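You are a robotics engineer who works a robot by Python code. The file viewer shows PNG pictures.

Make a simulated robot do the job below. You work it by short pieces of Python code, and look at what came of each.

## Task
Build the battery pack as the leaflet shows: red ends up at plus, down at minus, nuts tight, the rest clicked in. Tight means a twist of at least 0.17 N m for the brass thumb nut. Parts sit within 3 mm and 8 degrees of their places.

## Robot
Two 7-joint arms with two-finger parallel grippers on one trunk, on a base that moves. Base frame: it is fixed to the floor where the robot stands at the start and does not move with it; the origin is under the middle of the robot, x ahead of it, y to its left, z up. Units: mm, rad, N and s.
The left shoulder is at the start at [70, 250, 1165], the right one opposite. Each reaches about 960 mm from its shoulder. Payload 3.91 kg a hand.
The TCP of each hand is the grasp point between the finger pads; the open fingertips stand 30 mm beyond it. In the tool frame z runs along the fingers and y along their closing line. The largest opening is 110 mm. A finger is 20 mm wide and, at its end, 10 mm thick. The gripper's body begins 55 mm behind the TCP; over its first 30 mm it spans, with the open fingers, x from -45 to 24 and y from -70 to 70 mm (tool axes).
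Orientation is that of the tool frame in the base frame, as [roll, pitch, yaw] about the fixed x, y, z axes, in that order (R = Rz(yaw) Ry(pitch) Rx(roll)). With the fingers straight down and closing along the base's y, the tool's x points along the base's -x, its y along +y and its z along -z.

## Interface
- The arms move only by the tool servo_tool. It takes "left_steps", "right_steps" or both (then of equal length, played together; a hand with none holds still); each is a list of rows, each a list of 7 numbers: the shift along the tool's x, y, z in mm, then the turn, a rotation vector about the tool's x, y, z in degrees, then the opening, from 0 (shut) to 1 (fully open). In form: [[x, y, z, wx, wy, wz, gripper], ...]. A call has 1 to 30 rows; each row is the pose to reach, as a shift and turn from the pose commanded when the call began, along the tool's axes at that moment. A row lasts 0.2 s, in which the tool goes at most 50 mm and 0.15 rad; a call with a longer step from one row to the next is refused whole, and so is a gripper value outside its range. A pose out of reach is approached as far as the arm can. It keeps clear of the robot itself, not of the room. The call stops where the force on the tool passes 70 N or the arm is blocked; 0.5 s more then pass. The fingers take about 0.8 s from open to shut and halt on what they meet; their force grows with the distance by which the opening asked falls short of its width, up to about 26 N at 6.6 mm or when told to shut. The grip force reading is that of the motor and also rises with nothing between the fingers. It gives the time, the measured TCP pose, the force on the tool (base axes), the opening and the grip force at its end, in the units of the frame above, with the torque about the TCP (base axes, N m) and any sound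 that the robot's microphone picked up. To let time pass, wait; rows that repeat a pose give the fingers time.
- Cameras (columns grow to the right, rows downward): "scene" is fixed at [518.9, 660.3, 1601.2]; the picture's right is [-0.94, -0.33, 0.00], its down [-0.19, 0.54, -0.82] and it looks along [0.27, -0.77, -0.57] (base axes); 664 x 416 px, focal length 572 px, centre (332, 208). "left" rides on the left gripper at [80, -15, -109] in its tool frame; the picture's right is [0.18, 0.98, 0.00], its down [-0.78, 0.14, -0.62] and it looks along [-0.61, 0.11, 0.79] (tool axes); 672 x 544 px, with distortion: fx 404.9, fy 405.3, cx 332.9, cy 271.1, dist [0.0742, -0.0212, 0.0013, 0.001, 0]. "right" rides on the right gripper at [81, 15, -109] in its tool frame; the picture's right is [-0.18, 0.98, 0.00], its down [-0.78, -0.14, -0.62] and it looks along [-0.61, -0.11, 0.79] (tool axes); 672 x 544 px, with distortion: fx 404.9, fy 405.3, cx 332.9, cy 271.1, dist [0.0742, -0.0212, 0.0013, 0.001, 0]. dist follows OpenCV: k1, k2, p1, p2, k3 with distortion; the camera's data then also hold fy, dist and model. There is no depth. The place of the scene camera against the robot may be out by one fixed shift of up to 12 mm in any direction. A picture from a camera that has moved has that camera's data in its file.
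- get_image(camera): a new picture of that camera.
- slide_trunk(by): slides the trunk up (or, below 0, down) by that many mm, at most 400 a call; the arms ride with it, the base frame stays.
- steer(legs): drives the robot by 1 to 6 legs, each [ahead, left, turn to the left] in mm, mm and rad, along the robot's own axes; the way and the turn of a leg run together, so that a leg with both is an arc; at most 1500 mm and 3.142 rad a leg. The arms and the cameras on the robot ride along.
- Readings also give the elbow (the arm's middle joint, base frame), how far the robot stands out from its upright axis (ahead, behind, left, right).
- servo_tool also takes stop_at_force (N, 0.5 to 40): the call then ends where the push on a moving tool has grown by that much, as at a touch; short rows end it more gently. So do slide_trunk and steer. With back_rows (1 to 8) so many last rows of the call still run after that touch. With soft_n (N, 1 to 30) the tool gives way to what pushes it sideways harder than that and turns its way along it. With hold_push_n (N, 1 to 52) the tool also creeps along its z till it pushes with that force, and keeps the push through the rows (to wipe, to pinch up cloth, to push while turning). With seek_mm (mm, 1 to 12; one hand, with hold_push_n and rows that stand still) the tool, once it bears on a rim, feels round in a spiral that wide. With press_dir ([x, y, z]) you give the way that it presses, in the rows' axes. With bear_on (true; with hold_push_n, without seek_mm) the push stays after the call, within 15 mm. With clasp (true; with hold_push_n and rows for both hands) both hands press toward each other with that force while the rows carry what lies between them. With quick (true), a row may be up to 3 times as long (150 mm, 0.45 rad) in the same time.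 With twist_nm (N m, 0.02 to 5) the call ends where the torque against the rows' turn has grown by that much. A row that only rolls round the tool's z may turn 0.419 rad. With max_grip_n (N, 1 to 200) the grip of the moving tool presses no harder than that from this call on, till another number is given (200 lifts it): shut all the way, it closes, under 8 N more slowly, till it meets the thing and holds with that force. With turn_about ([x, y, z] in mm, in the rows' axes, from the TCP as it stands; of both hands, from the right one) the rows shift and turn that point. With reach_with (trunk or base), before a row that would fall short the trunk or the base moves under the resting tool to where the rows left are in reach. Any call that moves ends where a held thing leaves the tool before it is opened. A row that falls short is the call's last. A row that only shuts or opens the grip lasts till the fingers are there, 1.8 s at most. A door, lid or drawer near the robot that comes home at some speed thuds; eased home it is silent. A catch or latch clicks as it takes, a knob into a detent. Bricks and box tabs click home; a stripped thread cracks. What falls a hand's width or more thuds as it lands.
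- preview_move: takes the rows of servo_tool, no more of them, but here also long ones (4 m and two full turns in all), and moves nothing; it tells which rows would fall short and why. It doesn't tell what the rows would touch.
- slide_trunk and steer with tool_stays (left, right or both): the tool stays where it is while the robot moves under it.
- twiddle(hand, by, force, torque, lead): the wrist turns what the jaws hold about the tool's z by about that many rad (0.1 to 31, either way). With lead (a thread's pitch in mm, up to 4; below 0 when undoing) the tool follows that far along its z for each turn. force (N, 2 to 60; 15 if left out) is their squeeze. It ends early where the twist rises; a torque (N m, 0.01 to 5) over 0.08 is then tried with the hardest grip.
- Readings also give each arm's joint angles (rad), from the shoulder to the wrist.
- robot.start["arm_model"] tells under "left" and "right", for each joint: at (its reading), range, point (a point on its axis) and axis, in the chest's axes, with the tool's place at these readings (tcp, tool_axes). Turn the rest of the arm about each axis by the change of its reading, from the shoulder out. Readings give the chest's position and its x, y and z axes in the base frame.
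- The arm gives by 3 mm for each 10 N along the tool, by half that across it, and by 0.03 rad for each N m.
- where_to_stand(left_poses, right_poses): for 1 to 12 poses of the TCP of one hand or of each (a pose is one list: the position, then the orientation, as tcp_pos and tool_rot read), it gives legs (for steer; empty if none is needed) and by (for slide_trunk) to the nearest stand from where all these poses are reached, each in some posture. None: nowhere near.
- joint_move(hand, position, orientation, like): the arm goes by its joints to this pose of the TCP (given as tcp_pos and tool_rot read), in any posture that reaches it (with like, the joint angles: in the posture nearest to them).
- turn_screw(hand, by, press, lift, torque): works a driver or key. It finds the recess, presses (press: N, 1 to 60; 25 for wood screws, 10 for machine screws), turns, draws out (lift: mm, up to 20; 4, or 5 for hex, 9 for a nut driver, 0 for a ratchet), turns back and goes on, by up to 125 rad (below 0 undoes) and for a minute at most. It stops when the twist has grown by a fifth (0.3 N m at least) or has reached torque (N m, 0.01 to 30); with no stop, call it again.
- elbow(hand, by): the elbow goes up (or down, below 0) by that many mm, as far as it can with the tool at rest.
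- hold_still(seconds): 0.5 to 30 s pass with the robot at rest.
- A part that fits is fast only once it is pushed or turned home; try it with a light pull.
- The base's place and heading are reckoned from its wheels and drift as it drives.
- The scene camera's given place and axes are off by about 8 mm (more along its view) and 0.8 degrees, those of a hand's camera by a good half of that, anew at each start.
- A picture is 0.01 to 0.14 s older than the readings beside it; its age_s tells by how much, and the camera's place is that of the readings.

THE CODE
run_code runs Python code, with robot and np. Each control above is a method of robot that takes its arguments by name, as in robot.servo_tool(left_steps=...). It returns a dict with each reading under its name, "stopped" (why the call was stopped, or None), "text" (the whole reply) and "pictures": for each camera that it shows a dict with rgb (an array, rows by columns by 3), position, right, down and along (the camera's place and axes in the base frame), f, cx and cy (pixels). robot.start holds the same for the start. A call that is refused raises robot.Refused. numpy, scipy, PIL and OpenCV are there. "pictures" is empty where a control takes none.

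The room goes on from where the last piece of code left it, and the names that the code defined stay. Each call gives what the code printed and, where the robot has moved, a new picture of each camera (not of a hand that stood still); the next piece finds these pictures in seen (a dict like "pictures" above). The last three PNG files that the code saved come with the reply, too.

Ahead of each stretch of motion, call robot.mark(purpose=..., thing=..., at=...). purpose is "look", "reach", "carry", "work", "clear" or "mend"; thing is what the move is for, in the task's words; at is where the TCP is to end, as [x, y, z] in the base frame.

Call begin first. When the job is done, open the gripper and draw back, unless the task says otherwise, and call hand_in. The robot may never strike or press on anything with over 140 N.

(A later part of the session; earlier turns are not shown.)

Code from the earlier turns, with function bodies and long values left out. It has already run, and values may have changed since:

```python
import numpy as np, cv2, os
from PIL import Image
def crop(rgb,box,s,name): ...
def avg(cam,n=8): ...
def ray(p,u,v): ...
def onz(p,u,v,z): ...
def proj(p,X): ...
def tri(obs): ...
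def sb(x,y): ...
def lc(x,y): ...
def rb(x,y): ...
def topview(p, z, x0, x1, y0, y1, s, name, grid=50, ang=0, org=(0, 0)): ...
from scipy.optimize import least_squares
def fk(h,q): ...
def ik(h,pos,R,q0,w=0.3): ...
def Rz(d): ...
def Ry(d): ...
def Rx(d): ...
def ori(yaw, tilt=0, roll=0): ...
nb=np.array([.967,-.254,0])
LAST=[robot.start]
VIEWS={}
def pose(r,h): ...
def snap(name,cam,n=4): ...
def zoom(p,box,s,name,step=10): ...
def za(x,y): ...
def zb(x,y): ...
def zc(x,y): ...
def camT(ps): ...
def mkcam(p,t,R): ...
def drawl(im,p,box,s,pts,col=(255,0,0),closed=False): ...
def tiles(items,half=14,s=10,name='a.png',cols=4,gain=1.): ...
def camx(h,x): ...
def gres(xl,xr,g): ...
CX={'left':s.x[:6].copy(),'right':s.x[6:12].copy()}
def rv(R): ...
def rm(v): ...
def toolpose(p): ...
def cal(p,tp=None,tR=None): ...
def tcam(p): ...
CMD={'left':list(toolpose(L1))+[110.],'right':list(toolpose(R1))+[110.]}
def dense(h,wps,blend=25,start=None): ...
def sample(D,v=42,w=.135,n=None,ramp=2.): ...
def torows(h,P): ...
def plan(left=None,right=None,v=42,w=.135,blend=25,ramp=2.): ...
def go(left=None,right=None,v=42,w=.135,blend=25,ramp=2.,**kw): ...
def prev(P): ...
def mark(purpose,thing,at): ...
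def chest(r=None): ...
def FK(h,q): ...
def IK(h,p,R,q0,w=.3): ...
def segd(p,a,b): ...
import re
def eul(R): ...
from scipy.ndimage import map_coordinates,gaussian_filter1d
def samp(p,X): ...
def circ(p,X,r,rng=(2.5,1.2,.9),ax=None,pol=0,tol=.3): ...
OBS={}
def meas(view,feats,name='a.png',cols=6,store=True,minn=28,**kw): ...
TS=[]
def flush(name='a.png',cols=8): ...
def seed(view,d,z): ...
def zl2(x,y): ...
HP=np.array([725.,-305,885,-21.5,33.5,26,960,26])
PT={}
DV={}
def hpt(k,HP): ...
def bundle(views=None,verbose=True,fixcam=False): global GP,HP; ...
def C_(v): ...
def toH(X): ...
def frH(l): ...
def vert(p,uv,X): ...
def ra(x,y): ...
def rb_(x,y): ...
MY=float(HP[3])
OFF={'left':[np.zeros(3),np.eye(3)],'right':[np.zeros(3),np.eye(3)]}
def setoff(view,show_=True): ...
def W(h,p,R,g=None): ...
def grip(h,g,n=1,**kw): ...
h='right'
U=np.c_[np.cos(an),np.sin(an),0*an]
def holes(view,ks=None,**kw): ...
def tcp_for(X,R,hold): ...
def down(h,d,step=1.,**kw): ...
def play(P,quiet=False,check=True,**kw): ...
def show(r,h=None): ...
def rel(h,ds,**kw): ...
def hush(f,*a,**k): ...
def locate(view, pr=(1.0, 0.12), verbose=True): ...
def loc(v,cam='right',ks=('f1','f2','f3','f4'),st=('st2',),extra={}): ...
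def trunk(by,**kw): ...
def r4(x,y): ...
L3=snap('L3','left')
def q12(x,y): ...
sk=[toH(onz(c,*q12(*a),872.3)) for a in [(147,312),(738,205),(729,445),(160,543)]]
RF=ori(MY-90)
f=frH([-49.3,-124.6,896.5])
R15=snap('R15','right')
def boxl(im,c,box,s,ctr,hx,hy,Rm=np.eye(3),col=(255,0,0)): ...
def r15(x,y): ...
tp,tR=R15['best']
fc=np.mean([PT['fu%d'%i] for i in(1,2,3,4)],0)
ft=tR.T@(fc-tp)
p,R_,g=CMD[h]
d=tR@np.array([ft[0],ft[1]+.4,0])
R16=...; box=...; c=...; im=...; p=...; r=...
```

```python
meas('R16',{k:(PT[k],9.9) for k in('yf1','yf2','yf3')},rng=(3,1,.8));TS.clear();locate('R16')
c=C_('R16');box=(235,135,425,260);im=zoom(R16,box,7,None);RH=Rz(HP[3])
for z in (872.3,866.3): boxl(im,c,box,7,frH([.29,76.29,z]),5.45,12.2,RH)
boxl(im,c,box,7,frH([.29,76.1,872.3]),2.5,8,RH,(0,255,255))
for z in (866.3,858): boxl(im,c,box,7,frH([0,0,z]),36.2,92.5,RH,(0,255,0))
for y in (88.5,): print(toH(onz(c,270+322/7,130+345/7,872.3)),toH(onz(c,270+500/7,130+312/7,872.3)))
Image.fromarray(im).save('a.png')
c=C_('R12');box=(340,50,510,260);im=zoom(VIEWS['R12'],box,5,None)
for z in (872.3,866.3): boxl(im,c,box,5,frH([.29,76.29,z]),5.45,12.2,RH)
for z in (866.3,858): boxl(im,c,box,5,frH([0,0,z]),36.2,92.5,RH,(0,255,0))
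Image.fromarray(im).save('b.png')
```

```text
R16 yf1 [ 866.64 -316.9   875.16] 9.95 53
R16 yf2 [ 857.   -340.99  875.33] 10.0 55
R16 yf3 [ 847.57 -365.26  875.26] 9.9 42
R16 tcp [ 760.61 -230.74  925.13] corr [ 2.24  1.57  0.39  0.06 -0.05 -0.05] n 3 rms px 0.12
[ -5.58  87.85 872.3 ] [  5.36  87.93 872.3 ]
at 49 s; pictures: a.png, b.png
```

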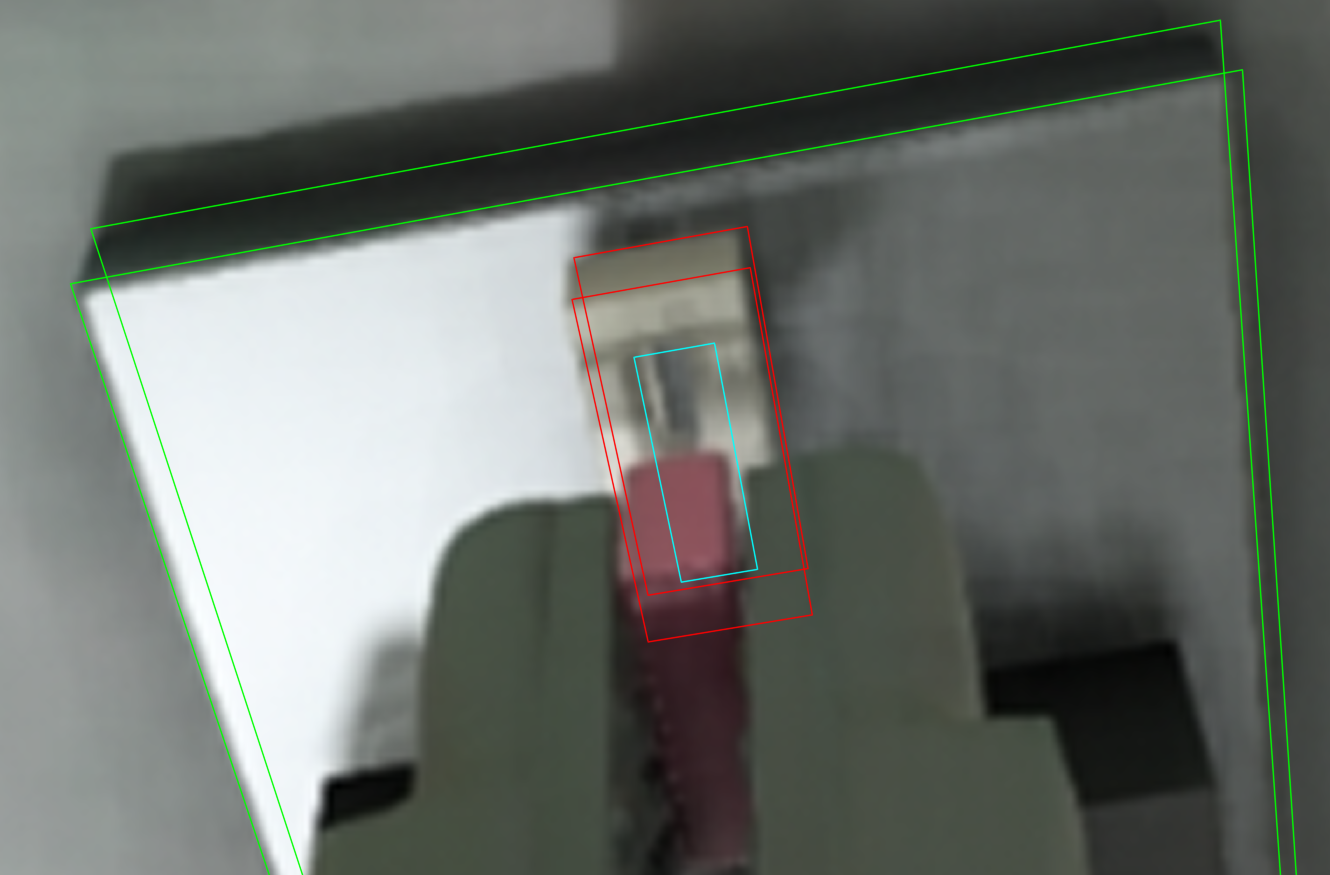

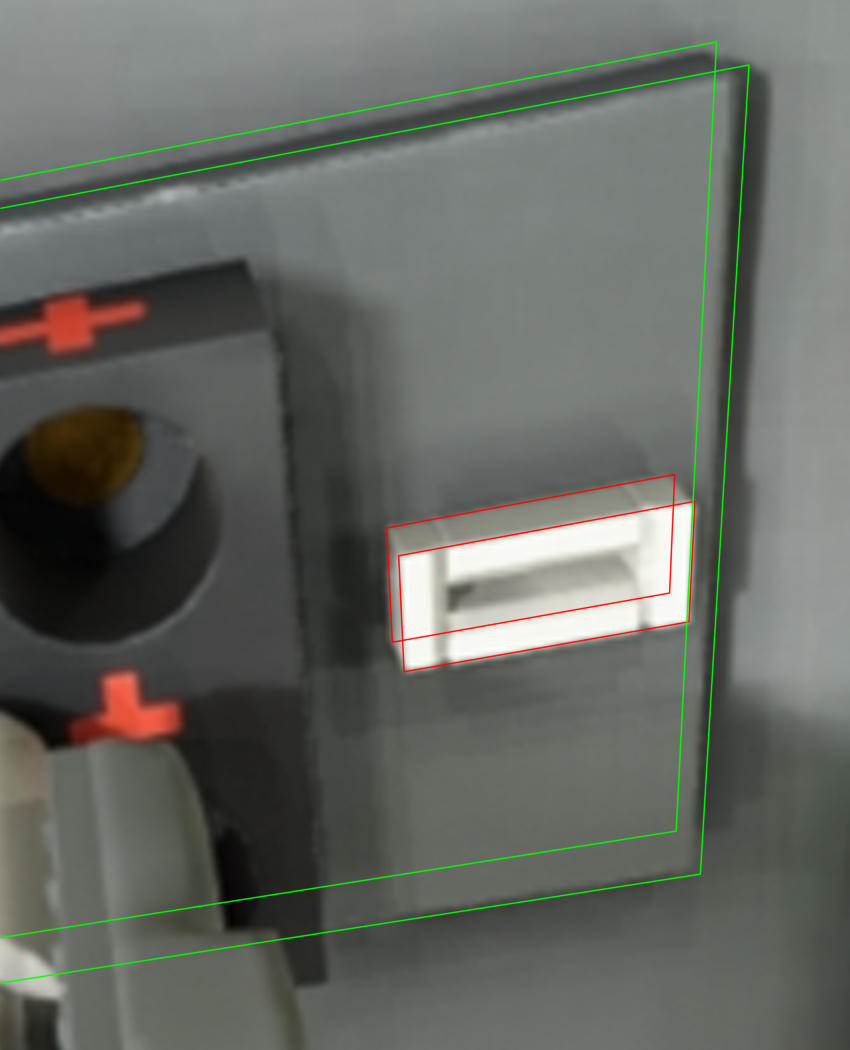

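```python
setoff('R16');tp,tR=R16['best'];so=frH([-.1,75.8,872.6]);print(tR.T@(so-tp))
hold=np.array([.1,-.4,32.]);t=tcp_for(so,RF,hold);mark('work','fuse',t)
r=go(right=[W(h,t+[0,0,11],RF),W(h,t+[0,0,-8],RF)],v=2.5,blend=2,ramp=1,stop_at_force=12,max_grip_n=20)
def snapz(v,box,s=7,cam='right',name='a.png'):
    p=snap(v,cam);zoom(p,box,s,name);return p
R17=snapz('R17',(270,150,410,290));print(t)
```

```text
OFF right [-2.12 -0.8  -1.89] [ 0.06  0.11 -0.02]
[-2.22 -1.16 52.52]
right cmd [ 757.25 -233.44  903.71] read-cmd [1.15 1.14 1.89] [0.14 0.09 0.13]
 t 52.2 STOP chest z 1266.1
  right [758.4, -232.3, 905.6] F [-1.3, -1.3, 0.5] T [0.0, 0.04, 0.0] op 4.7 g 26.1 q [ 1.24 -0.06 -1.54  1.17 -1.9   1.48 -0.3 ]
  > heard: snap
  > stopped in row 12 (right hand): the force on the tool changed by as much as was asked
[ 759.37 -232.64  904.6 ]
at 52 s; pictures: scene, right, a.png
```

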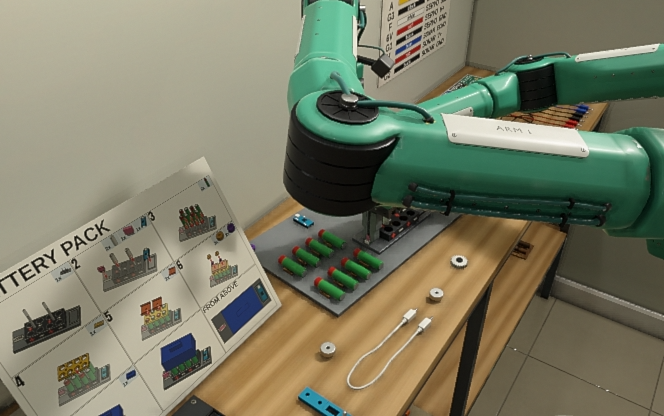

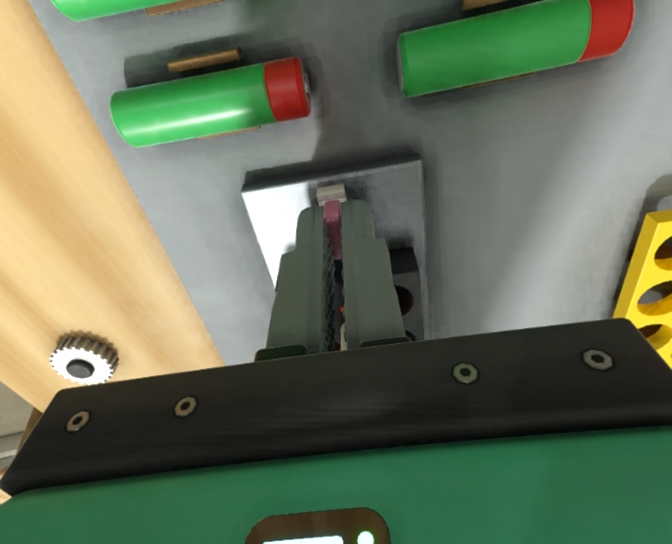

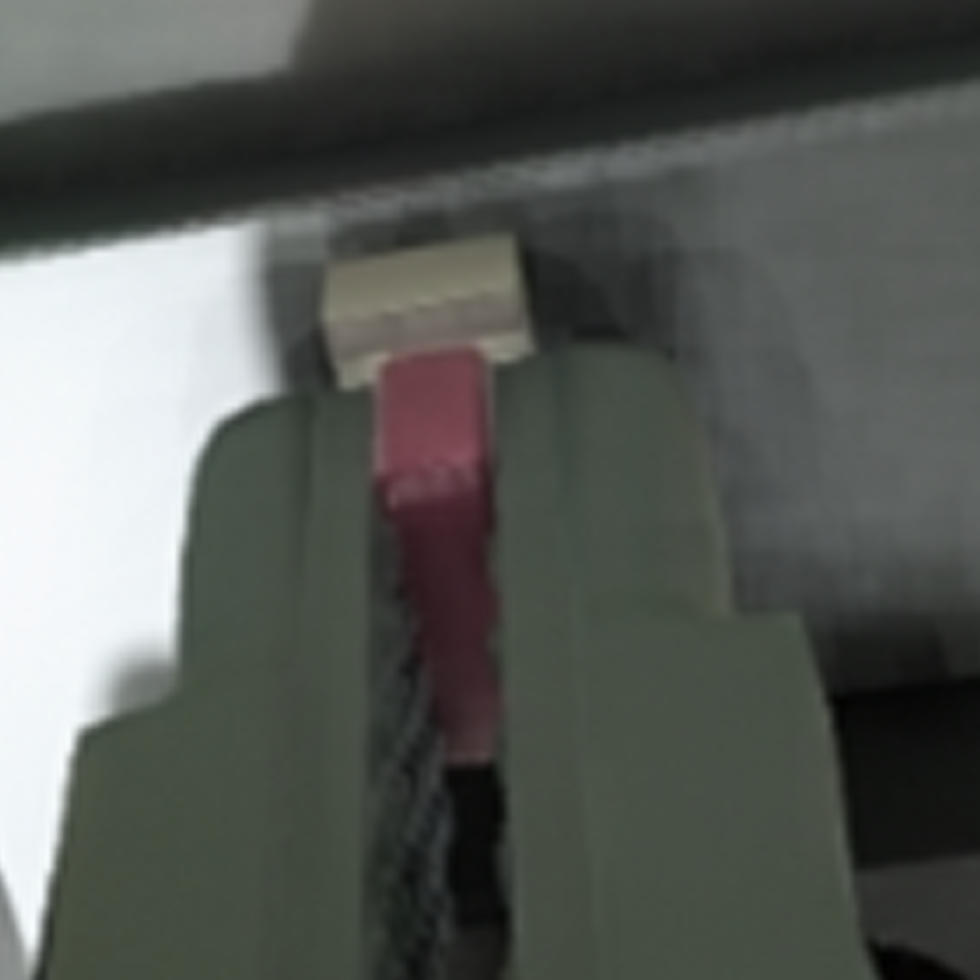

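```python
r=rel(h,[.8,1.5,1.5,1.5,1.5])
R18=snap('R18','right')
def shift(a,b,box):
    x0,y0,x1,y1=box;f=lambda p:np.float32(p['rgb'][y0:y1,x0:x1].mean(2))
    M=np.eye(2,3,dtype=np.float32);cc,M=cv2.findTransformECC(f(a),f(b),M,cv2.MOTION_TRANSLATION,(3,50,1e-5),None,1);return M[:,2],round(cc,3)
print(shift(R17,R18,(235,140,430,196)),shift(R17,R18,(324,197,343,228)))
```

```text
right cmd [ 757.25 -233.44  905.21] read-cmd [0.95 1.14 0.39] [ 0.33 -0.23  0.07]
 t 53.3  chest z 1265.4
  right [758.2, -232.3, 905.6] F [1.57, 0.71, -2.65] T [0.02, -0.07, -0.02] op 4.7 g 26.2 q [ 1.24 -0.05 -1.54  1.18 -1.9   1.48 -0.3 ]
(array([-0.08,  0.02], dtype=float32), 0.999) (array([ 0.04, -0.02], dtype=float32), 0.988)
at 53 s; pictures: scene
```

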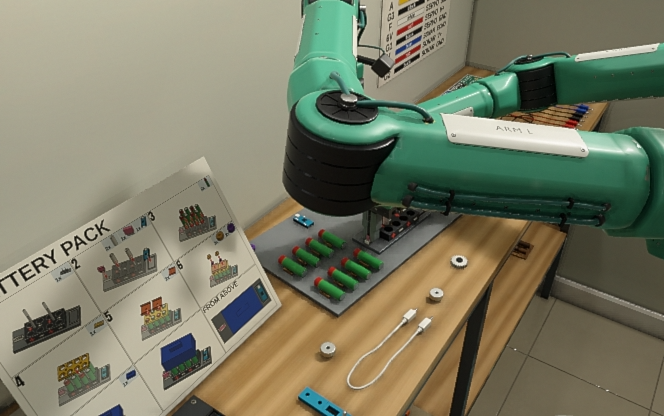

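```python
def cylcont(A,B,r,o,n=14,ends=(1,1),span=(.06,.94)):
    # outline points of a cylinder A-B seen from o, and a tangent for each
    a=(B-A)/np.linalg.norm(B-A);v=o-A;v=v-a*(v@a);D=np.linalg.norm(v);e1=v/D;e2=np.cross(a,e1);ph=np.arccos(min(r/D,.999))
    P=[];T=[]
    for sg in(1,-1):
        for t in np.linspace(*span,n): P.append(A+(B-A)*t+r*(np.cos(ph)*e1+sg*np.sin(ph)*e2));T.append(a)
    for E,out,use in((A,-a,ends[0]),(B,a,ends[1])):
        if not use: continue
        seen_=(o-E)@out>0
        for an_ in (np.linspace(ph+.35,2*np.pi-ph-.35,7) if seen_ else np.linspace(-ph+.35,ph-.35,7)):
            P.append(E+r*(np.cos(an_)*e1+np.sin(an_)*e2));T.append(-np.sin(an_)*e1+np.cos(an_)*e2)
    return np.array(P),np.array(T)
def boxcont(ctr,Rm,hx,hy,n=8,sides='xXyY'):
    P=[];T=[]
    for s_ in sides:
        for t in np.linspace(-.8,.8,n):
            l,tt={'x':([-hx,t*hy,0],[0,1,0]),'X':([hx,t*hy,0],[0,1,0]),'y':([t*hx,-hy,0],[1,0,0]),'Y':([t*hx,hy,0],[1,0,0])}[s_]
            P.append(ctr+Rm@l);T.append(Rm@tt)
    return np.array(P),np.array(T)
def fitedge(cams,model,x0,sig,rng=(4,2,1.5),chan=None,tile=None):
    x=np.array(x0,float);x0=x.copy()
    ims=[(np.sqrt(c['rgb'].astype(float)) if chan is None else chan(c['rgb'].astype(float))[...,None]) for c in cams]
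    for g in rng:
        data=[]
        for c,im in zip(cams,ims):
            P,T=model(x,c['position']);uv=proj(c,P);t=proj(c,P+.2*T)-uv;nn=np.c_[-t[:,1],t[:,0]];nn/=np.linalg.norm(nn,axis=1)[:,None]
            s=np.linspace(-g-1,g+1,41);Q=uv[:,None]+nn[:,None]*s[None,:,None]
            I=np.stack([map_coordinates(im[...,k],[Q[...,1],Q[...,0]],order=1,mode='nearest') for k in range(im.shape[2])],-1)
            M=np.linalg.norm(gaussian_filter1d(I,.5/(s[1]-s[0]),axis=1,order=1,mode='nearest'),axis=2);k=M.argmax(1)
            ok=(abs(s[k])<g+.5)&(M.max(1)>.25*np.median(M.max(1)))&(uv[:,0]>3)&(uv[:,0]<668)&(uv[:,1]>3)&(uv[:,1]<540)
            data.append((uv+nn*s[k][:,None],nn,ok))
        def res(x): return np.concatenate([(((proj(c,model(x,c['position'])[0])-q)*nn).sum(1)*ok)/.3 for c,(q,nn,ok) in zip(cams,data)]+[(x-x0)/np.array(sig)*2])
        s_=least_squares(res,x,loss='cauchy',f_scale=1.5,x_scale='jac');x=s_.x
    if tile:
        for c,(q,nn,ok) in zip(cams,data):
            uv=proj(c,model(x,c['position'])[0]);m=(uv.max(0)+uv.min(0))/2;hh=.65*(uv.max(0)-uv.min(0)).max();s=tile/(2*hh)
            im=cv2.warpAffine(c['rgb'],np.array([[s,0,-(m[0]-hh)*s],[0,s,-(m[1]-hh)*s]]),(tile,tile),flags=cv2.INTER_CUBIC)
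            for u in (uv-(m-hh))*s: cv2.circle(im,(int(round(u[0])),int(round(u[1]))),1,(255,0,255),-1)
            cv2.putText(im,c.get('name',''),(2,12),0,.42,(0,255,255),1);TS.append(im)
    f=s_.fun[:-len(x)];f=f[f!=0]
    return x,(abs(f)<2).mean().round(2),len(f)
def lying(x,o,**k):
    a=np.array([np.cos(np.radians(x[3])),np.sin(np.radians(x[3])),0]);return cylcont(x[:3]-a*x[4]/2,x[:3]+a*x[4]/2,x[5],o,**k)
def roughc(v,uv,z): return onz(C_(v),*uv,z)
for v,uv in(('R15',(500,240)),('R14',(95,181)),('R7',(83,198))): print(roughc(v,uv,863.5))
SL,q,n=fitedge([C_(v) for v in('R15','R14','R7')],lying,[689,-444,863.6,-2,33,6.6],[5,5,3,10,3,.5],rng=(5,3,1.5),tile=300);print(SL,q,n)
flush('a.png')
```

```text
[ 692.41 -444.54  863.5 ]
[ 691.56 -444.46  863.5 ]
[ 691.03 -444.87  863.5 ]
[ 691.48 -444.39  863.32   -0.31   34.07    6.65] 0.95 124
at 53 s; pictures: a.png
```

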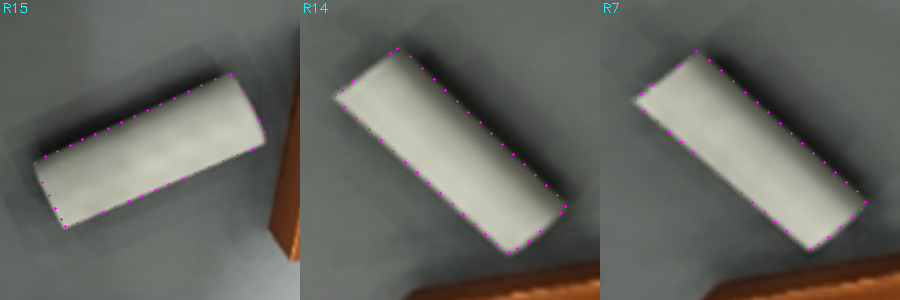

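```python
ZM=856.8
c=C_('L2');print('wall n',[(onz(c,u,v,852)@nb).round(1) for u,v in((5,303),(300,308),(420,312))])
RS=ori(SL[3],45);a=np.array([np.cos(np.radians(SL[3])),np.sin(np.radians(SL[3])),0])
corner=SL[:3]-a*6;corner[2]=ZM+2.2
ts=corner-RS@[10,0,30];print(ts)
for yw in(-22,-45,-60,-80):
    Rp=ori(yw,-45);print(yw,IK('right',np.r_[hpt('st2',HP)[:2],985]-Rp@[10,0,30],Rp,LAST[0]['right_joint angles'],w=.3))
p=CMD[h][0]-OFF[h][0]
mark('clear','fuse',p+[0,0,60])
r=play({h:[(CMD[h][0]-[0,0,1],CMD[h][1],16)]},check=False,quiet=True)
OFF[h]=[np.array([.4,.4,-.8]),np.eye(3)]
Pp=plan(right=[W(h,p+[0,0,105],RF,20),W(h,[690,-370,1010],ori(-45,25),21),W(h,ts+[-12,0,45],RS,21),W(h,ts+[-3,0,10],RS,21)],blend=[45,60,15]);print(len(Pp[h]))
mark('mend','fallen sleeve',ts);r=play(Pp)
R19=snapz('R19',(250,130,430,290),6)
```

```text
wall n [np.float64(1043.8), np.float64(1037.8), np.float64(1037.0)]
[ 671.34 -444.28  887.28]
-22 (array([ 1.41, -0.07, -1.66,  0.64, -1.05,  1.96, -2.32]), np.float64(0.0033233496702676853))
-45 (array([ 1.32,  0.13, -1.45,  0.92, -1.08,  1.75, -1.88]), np.float64(0.01821671353212246))
-60 (array([ 1.21,  0.24, -1.26,  1.11, -1.19,  1.63, -1.6 ]), np.float64(0.011015322150106826))
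-80 (array([ 1.12,  0.37, -1.18,  1.35, -1.29,  1.4 , -1.25]), np.float64(0.014597346790531056))
20
right cmd [ 668.74 -443.88  896.48] read-cmd [-0.54 -0.62  0.82] [ 0.15  0.02 -0.15]
 t 58.6  chest z 1264.7
  right [668.2, -444.5, 897.3] F [-0.4, 0.2, 0.9] T [-0.01, -0.03, -0.04] op 20.8 g 0.0 q [ 1.41  0.61 -2.04  1.98 -2.86  0.97 -1.51]
at 59 s; pictures: scene, right, a.png
```

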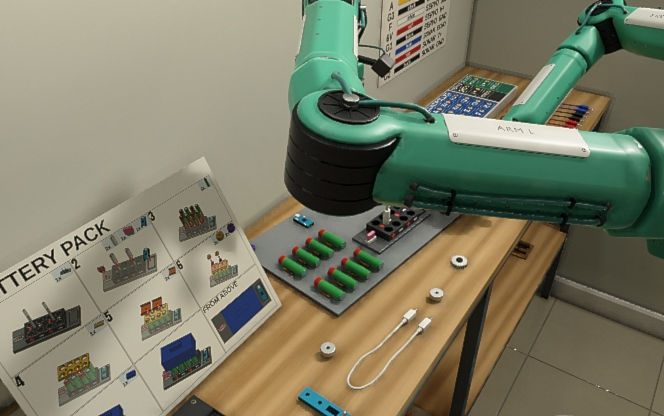

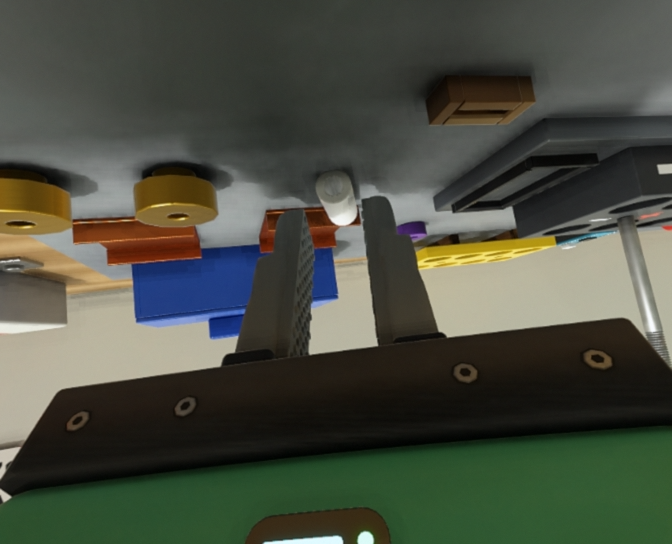

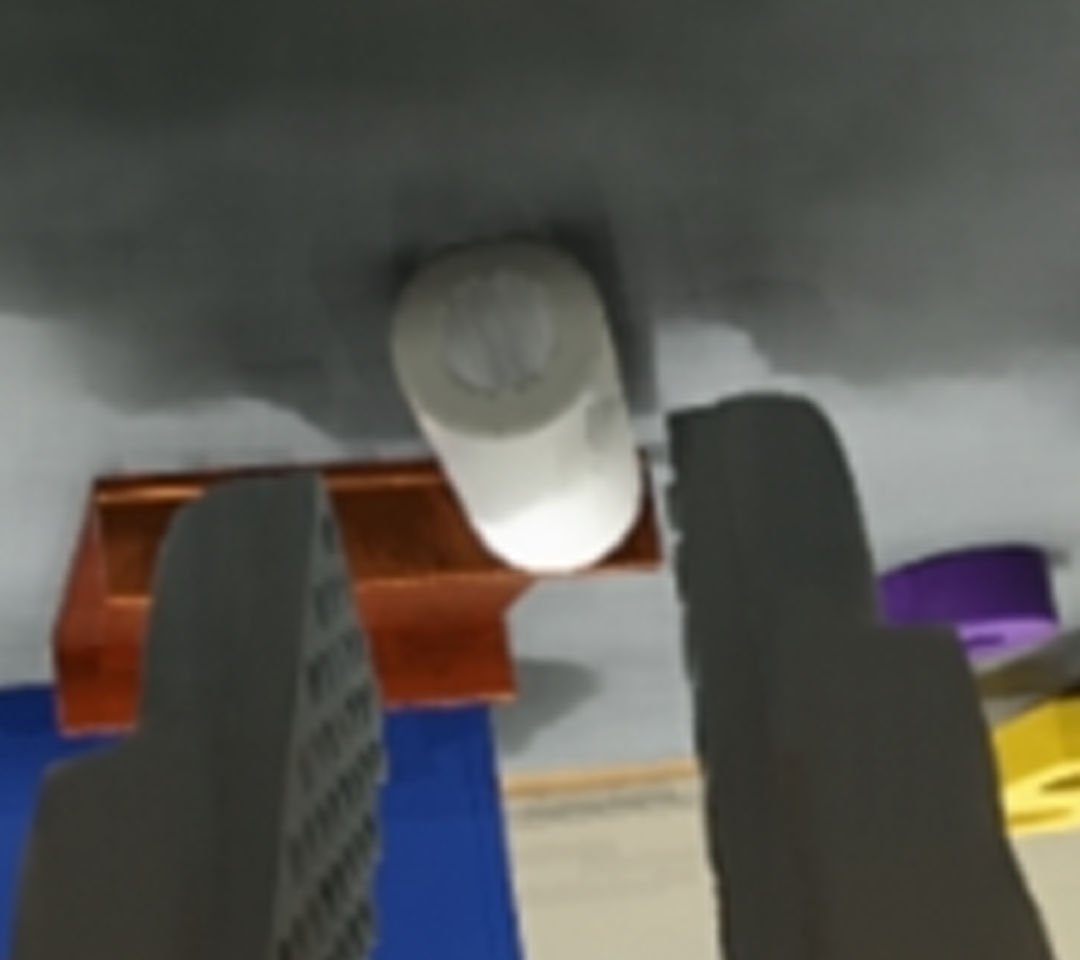

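```python
c=C_('R19');e2=np.cross([0,0,1.],a);E=SL[:3]-a*SL[4]/2
o=circ(c,E,6.6,ax=(e2,np.array([0,0,1.])),rng=(2.5,1.2,.8));print(E,o['X'],o['r'],o['n'])
meas('R19',{'n1':(PT['n1'],3.),'n2':(PT['n2'],3.)},rng=(2.5,1.5,.8),store=False);flush('b.png')
for k in('n1','n2'): print(k,proj(c,PT[k]))
print(toolpose(R19)[0],CMD[h][0])
box=(420,90,672,260);im=zoom(R19,box,5,None)
for z in (866.3,858): boxl(im,c,box,5,frH([0,0,z]),35,92,RH,(0,255,0))
for z in (866.3,HP[2]): boxl(im,c,box,5,frH([0,0,z]),30,54,RH,(255,0,0))
drawl(im,c,box,5,np.r_[hpt('st2',HP)[:2],HP[2]]+3*U)
Image.fromarray(im).save('a.png');zoom(R19,(0,150,240,270),5,'c.png');
```

```text
[ 674.45 -444.3   863.32] [ 674.45 -443.7   866.39] 6.355830364285409 49
R19 n1 [ 640.58 -530.57  871.28] 3.47 38
R19 n2 [ 653.78 -494.15  871.89] 3.59 36
n1 [[ 16.23 214.88]]
n2 [[174.7  209.24]]
[ 668.16 -445.66  898.19] [ 668.74 -443.88  896.48]
at 59 s; pictures: b.png, a.png, c.png
```

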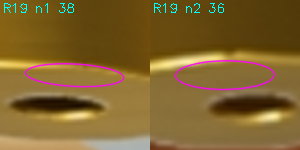

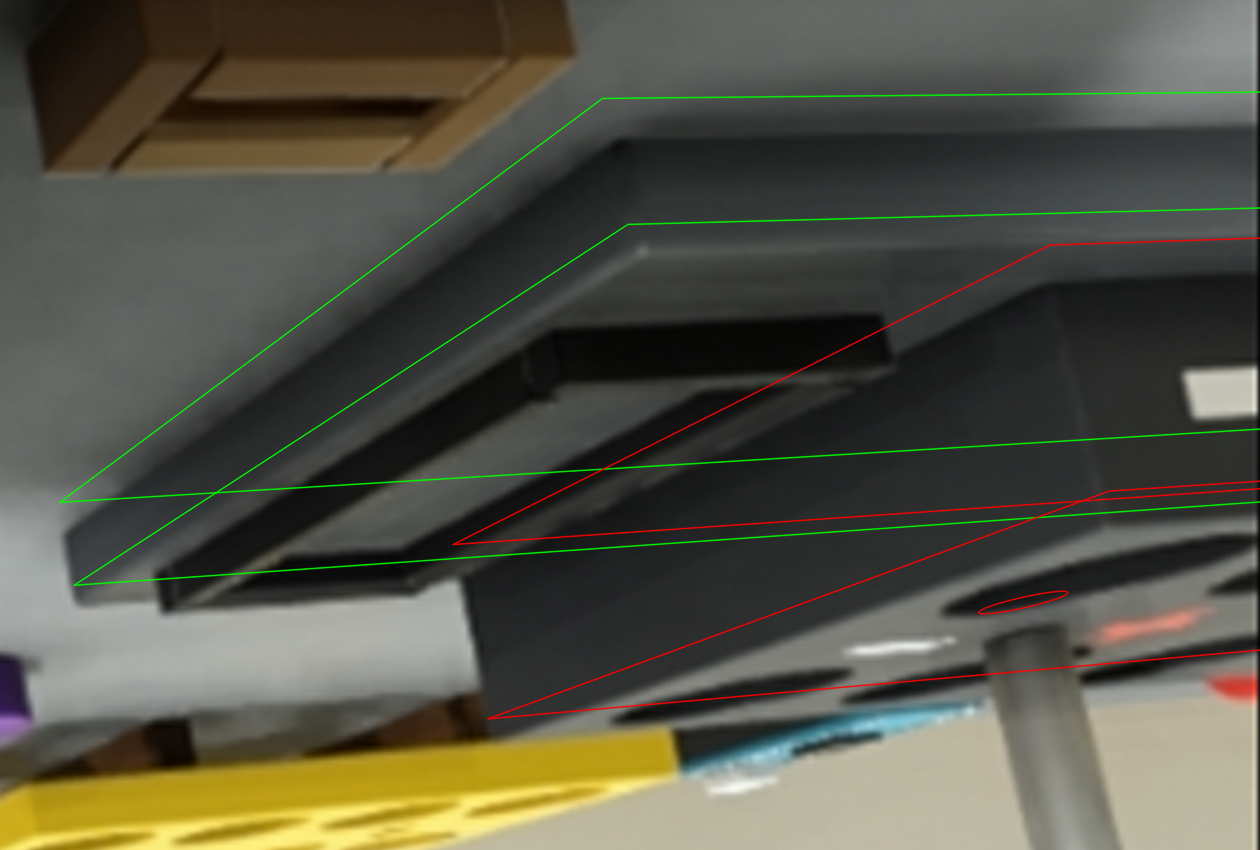

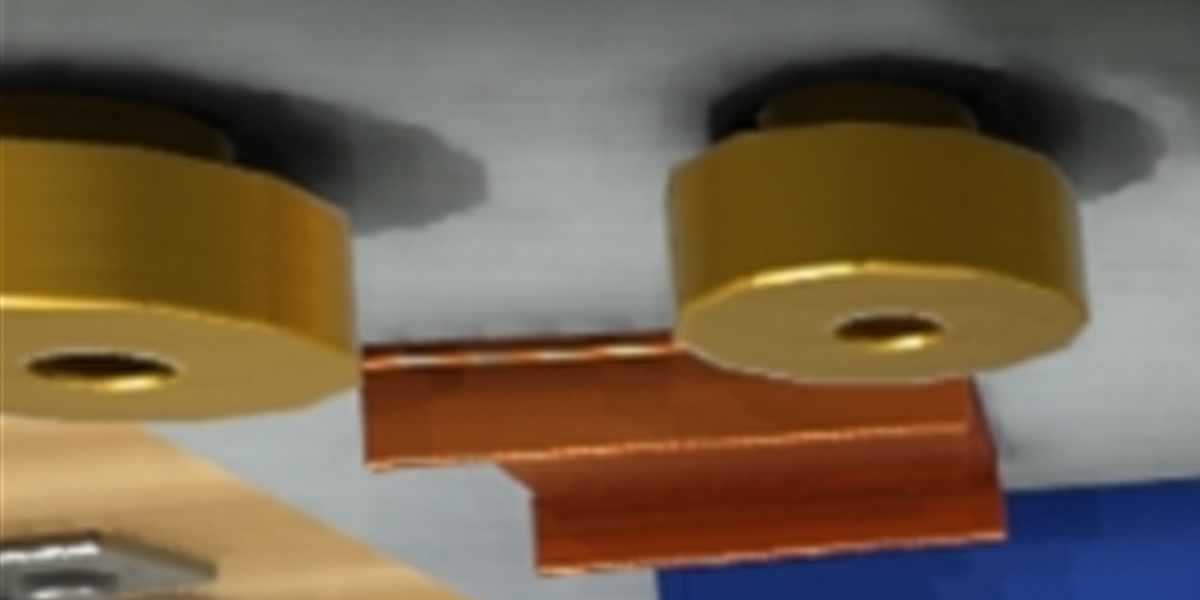

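```python
_h0=hpt
def hpt(k,HP):
    if k in('sb1','sb2'): return HP[:3]+Rz(HP[3])@[0,HP[5]*(1 if k=='sb1' else -1),0]
    if re.fullmatch('c[fb][lr]',k): return HP[:3]+Rz(HP[3])@[-30 if k[1]=='f' else 30,54 if k[2]=='l' else -54,0]
    return _h0(k,HP)
OBS[('R19','cfr')]=(420+1108/5,90+524/5);OBS[('R19','sb2')]=(420+1027/5,90+640/5);OBS[('R19','n1')]=(103/5,150+371/5);OBS[('R19','n2')]=(890/5,150+332/5)
hush(bundle,verbose=False);print(CX,HP,DV['R19'],PT['n1'],PT['n2'])
SL,q,n=fitedge([C_(v) for v in('R15','R14','R7')],lying,SL,[5,5,3,10,3,.5],rng=(2,1.5));print(SL,q,n)
c=C_('R19');E=SL[:3]-a*SL[4]/2;o=circ(c,E,6.6,ax=(e2,np.array([0,0,1.])),rng=(2.5,1.2,.8));print(E,o['X'])
setoff('R19');corner=o['X']+a*11+[0,0,-4.6];ts=corner-RS@[10,0,30];print(corner,ts)
r=go(right=[W(h,ts,RS,19)],v=4,ramp=1,stop_at_force=4)
r=grip(h,0,max_grip_n=7)
R20=snapz('R20',(270,150,410,290),6)
```

```text
{'left': array([ 2.06, -3.01,  0.02,  0.06, -0.21,  0.37]), 'right': array([ 1.07, -2.33,  1.63, -0.41,  0.21,  0.16])} [ 730.66 -302.75  884.7   -21.64   33.97   25.97  956.67   26.  ] [-0.54  0.25 -1.44 -0.05  0.15 -0.03] [ 639.49 -531.93  873.01] [ 655.03 -492.94  873.  ]
[ 691.26 -444.41  863.53   -0.31   34.05    6.66] 0.95 124
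[ 674.24 -444.32  863.53] [ 674.24 -443.53  864.8 ]
OFF right [ 1.12  1.53 -0.26] [-0.16 -0.17  0.18]
[ 685.24 -443.59  860.2 ] [ 671.1  -443.52  888.48]
right cmd [ 672.22 -441.99  888.22] read-cmd [ 0.58 -0.61  1.28] [ 0.14  0.2  -0.15]
 t 60.6  chest z 1265.6
  right [672.8, -442.6, 889.5] F [-0.8, 1.1, -0.2] T [0.01, 0.0, -0.02] op 18.8 g 0.1 q [ 1.18  0.66 -1.79  1.96 -2.86  1.02 -1.73]
right cmd [ 672.22 -441.99  888.22] read-cmd [ 0.58 -0.71  1.58] [ 0.14  0.2  -0.09]
 t 61.6  chest z 1265.7
  right [672.8, -442.7, 889.8] F [0.17, 0.03, -0.17] T [-0.04, -0.03, 0.02] op 12.0 g 5.3 q [ 1.18  0.66 -1.79  1.96 -2.86  1.02 -1.72]
at 62 s; pictures: scene, right, a.png
```

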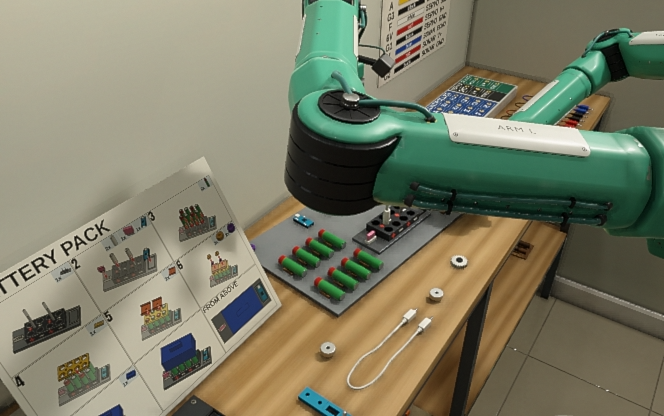

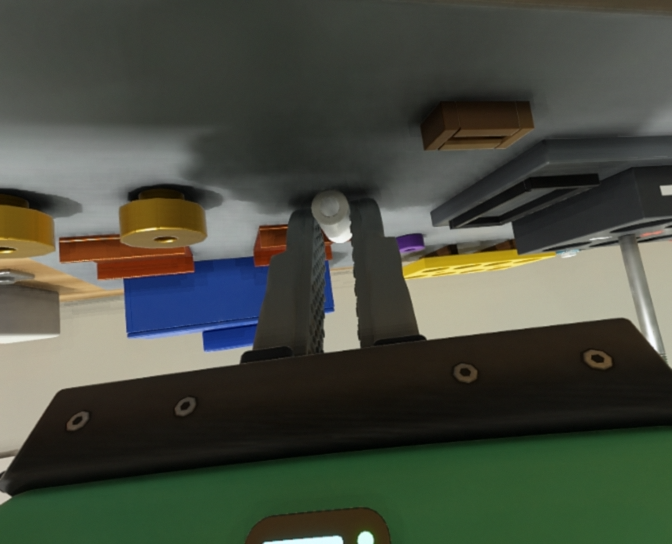

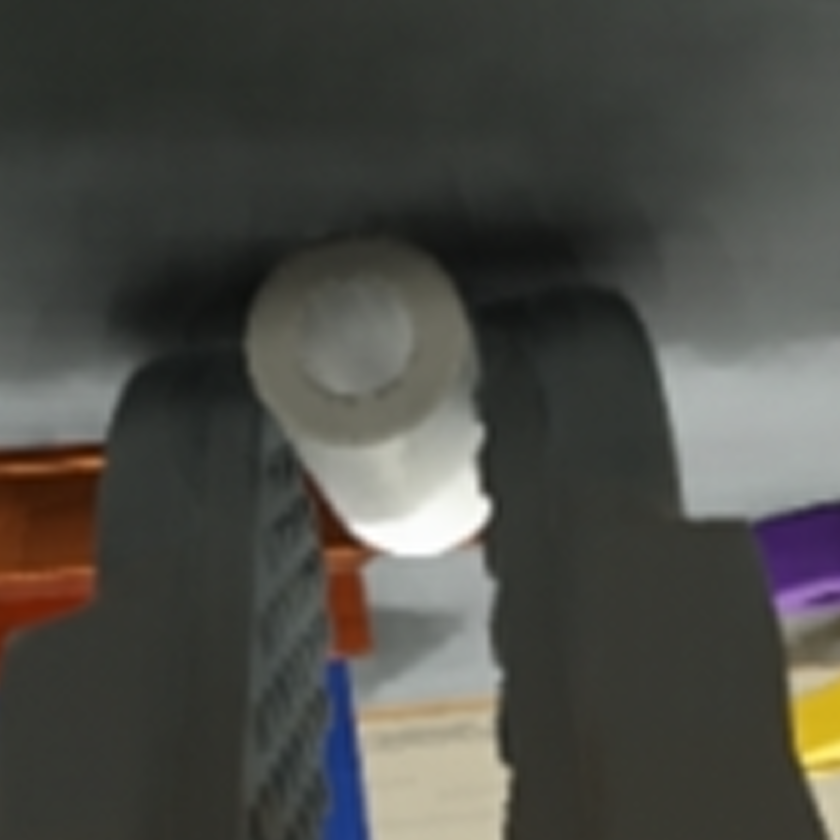

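```python
c=tcam(R20);at=RS.T@a;ut=RS.T@[0,0,1.];yt=np.array([0,1.,0]);cn=np.array([10,0,30.])
o1=circ(c,cn-at*11+ut*4.6,6.6,ax=(yt,ut),rng=(2,1.2,.8));d=o1['X']-cn;print('near',d@at,d[1],d@ut,o1['r'],o1['n'])
o3=circ(c,o1['X'],3.3,ax=(yt,ut),rng=(1,.8));d=o3['X']-cn;print('bore',d@at,d[1],d@ut,o3['r'],o3['n'])
o2=circ(c,cn+at*23+ut*4.6,6.6,ax=(yt,ut),rng=(1.5,1.,.8));d=o2['X']-cn;print('far',d@at,d[1],d@ut,o2['r'],o2['n'])
box=(270,150,410,290);im=zoom(R20,box,7,None)
for o_ in(o1,o2,o3): drawl(im,c,box,7,o_['ring'])
for y in(-6,6): drawl(im,c,box,7,[[9.5,y,0],[9.5,y,30],[-9.5,y,30]],(0,255,255))
Image.fromarray(im).save('a.png')
```

```text
near -11.000000000000004 -0.16231356050727194 4.766126109648562 6.450337371164786 47
bore -11.000000000000002 -0.13164889545160224 4.441218273776138 3.5477765703058246 49
far 23.000000000000007 -0.38987770527162485 4.62194263640569 6.579770287569524 31
at 62 s; pictures: a.png
```

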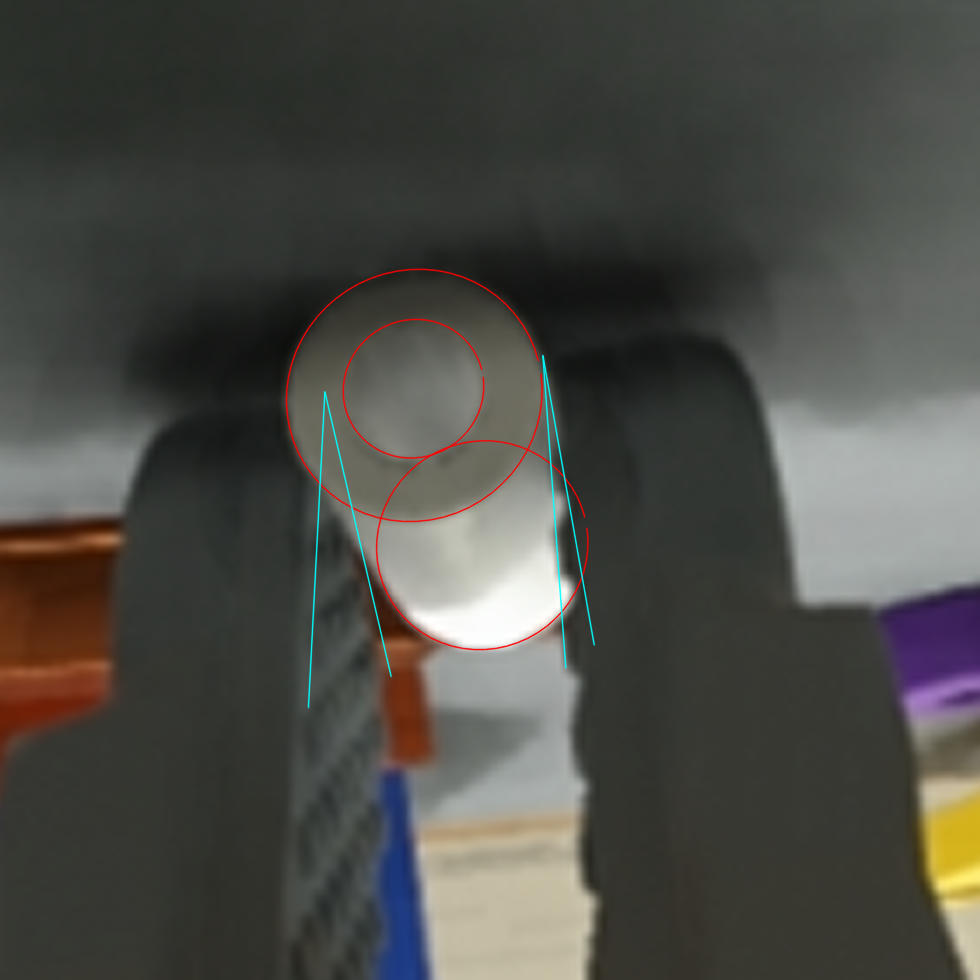

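```python
R20b=snap('R20b','right',16)
def rect(p,c,X,e1,e2,half=8.5,s=26,st=True):
    g=np.linspace(-half,half,int(2*half*s));A,B=np.meshgrid(g,g);uv=proj(c,(X+A[...,None]*e1+B[...,None]*e2).reshape(-1,3)).reshape(A.shape+(2,)).astype(np.float32)
    im=cv2.remap(p['rgb'],uv[...,0],uv[...,1],cv2.INTER_LANCZOS4).astype(float)
    if st:
        m=np.hypot(A,B)<6;lo,hi=np.percentile(im[m],[0.5,99.5]);im=(im-lo)/(hi-lo)*235+10
    im=np.clip(im,0,255).astype(np.uint8)
    for rr in(3.25,): 
        for an_ in range(0,360,45): cv2.circle(im,(int((half+rr*np.cos(np.radians(an_)))*s),int((half+rr*np.sin(np.radians(an_)))*s)),2,(255,0,0),-1)
    return im
ex,ey=np.array([1.,0,0]),np.array([0,1.,0])
ims=[rect(R20b,tcam(R20b),o1['X'],yt,ut),rect(R19,C_('R19'),o['X'],e2,np.array([0,0,1.]))]
for v in('R6','R7'): ims.append(rect(VIEWS[v],tcam(VIEWS[v]),np.array([-.25,-.5,12]),ey,-ex))
for v,k in(('R5','sl1'),('R4','sl1')): ims.append(rect(VIEWS[v],C_(v),onz(C_(v),*OBS[(v,k)],891),ey,ex))
Image.fromarray(np.vstack([np.hstack(ims[:3]),np.hstack(ims[3:])])).save('a.png')
```

```text
at 62 s; pictures: a.png
```

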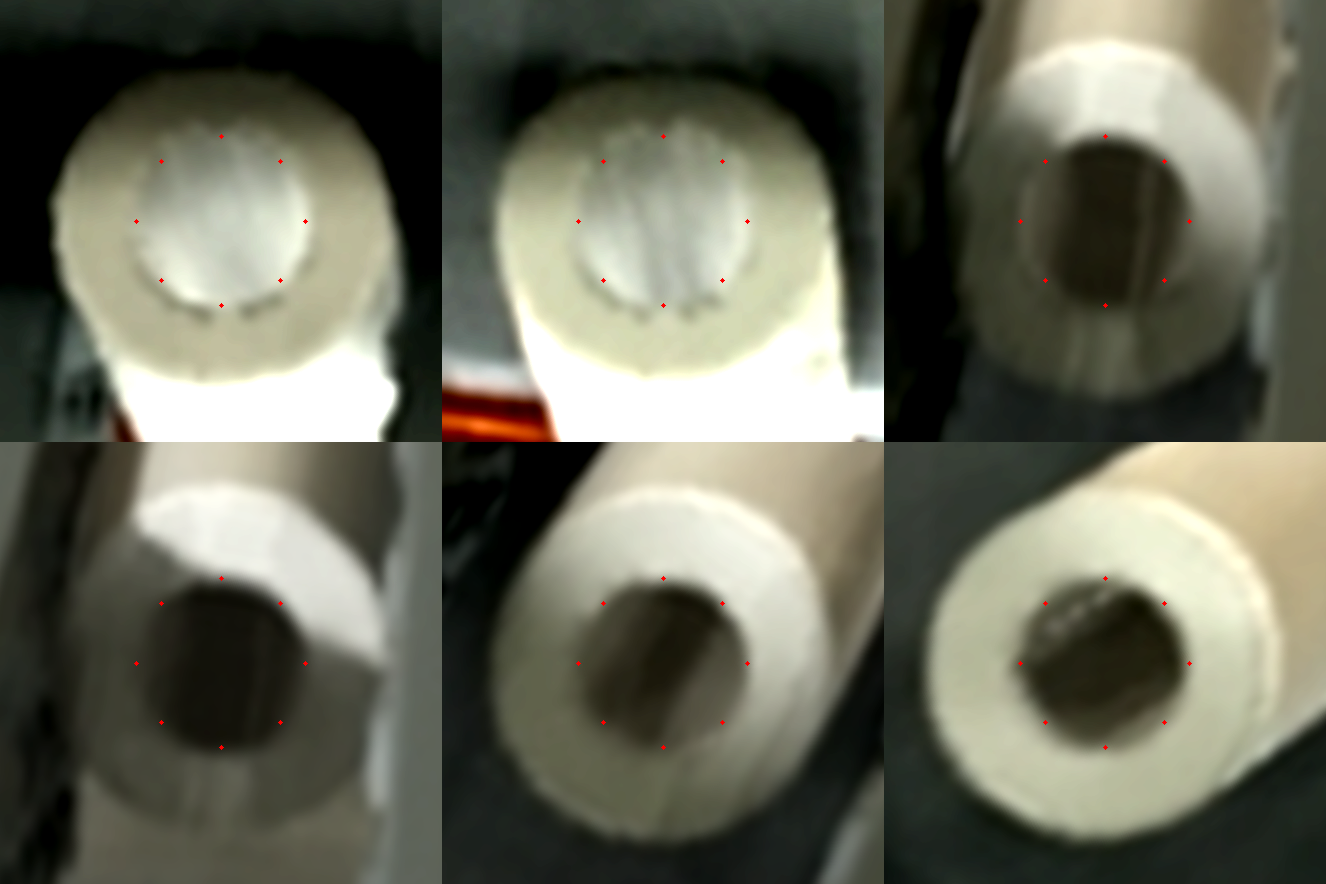

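```python
zoom(VIEWS['R14'],(0,190,240,400),5.5,'a.png');zoom(VIEWS['L1'],(150,235,290,340),7,'b.png');
```

```text
at 62 s; pictures: a.png, b.png
```

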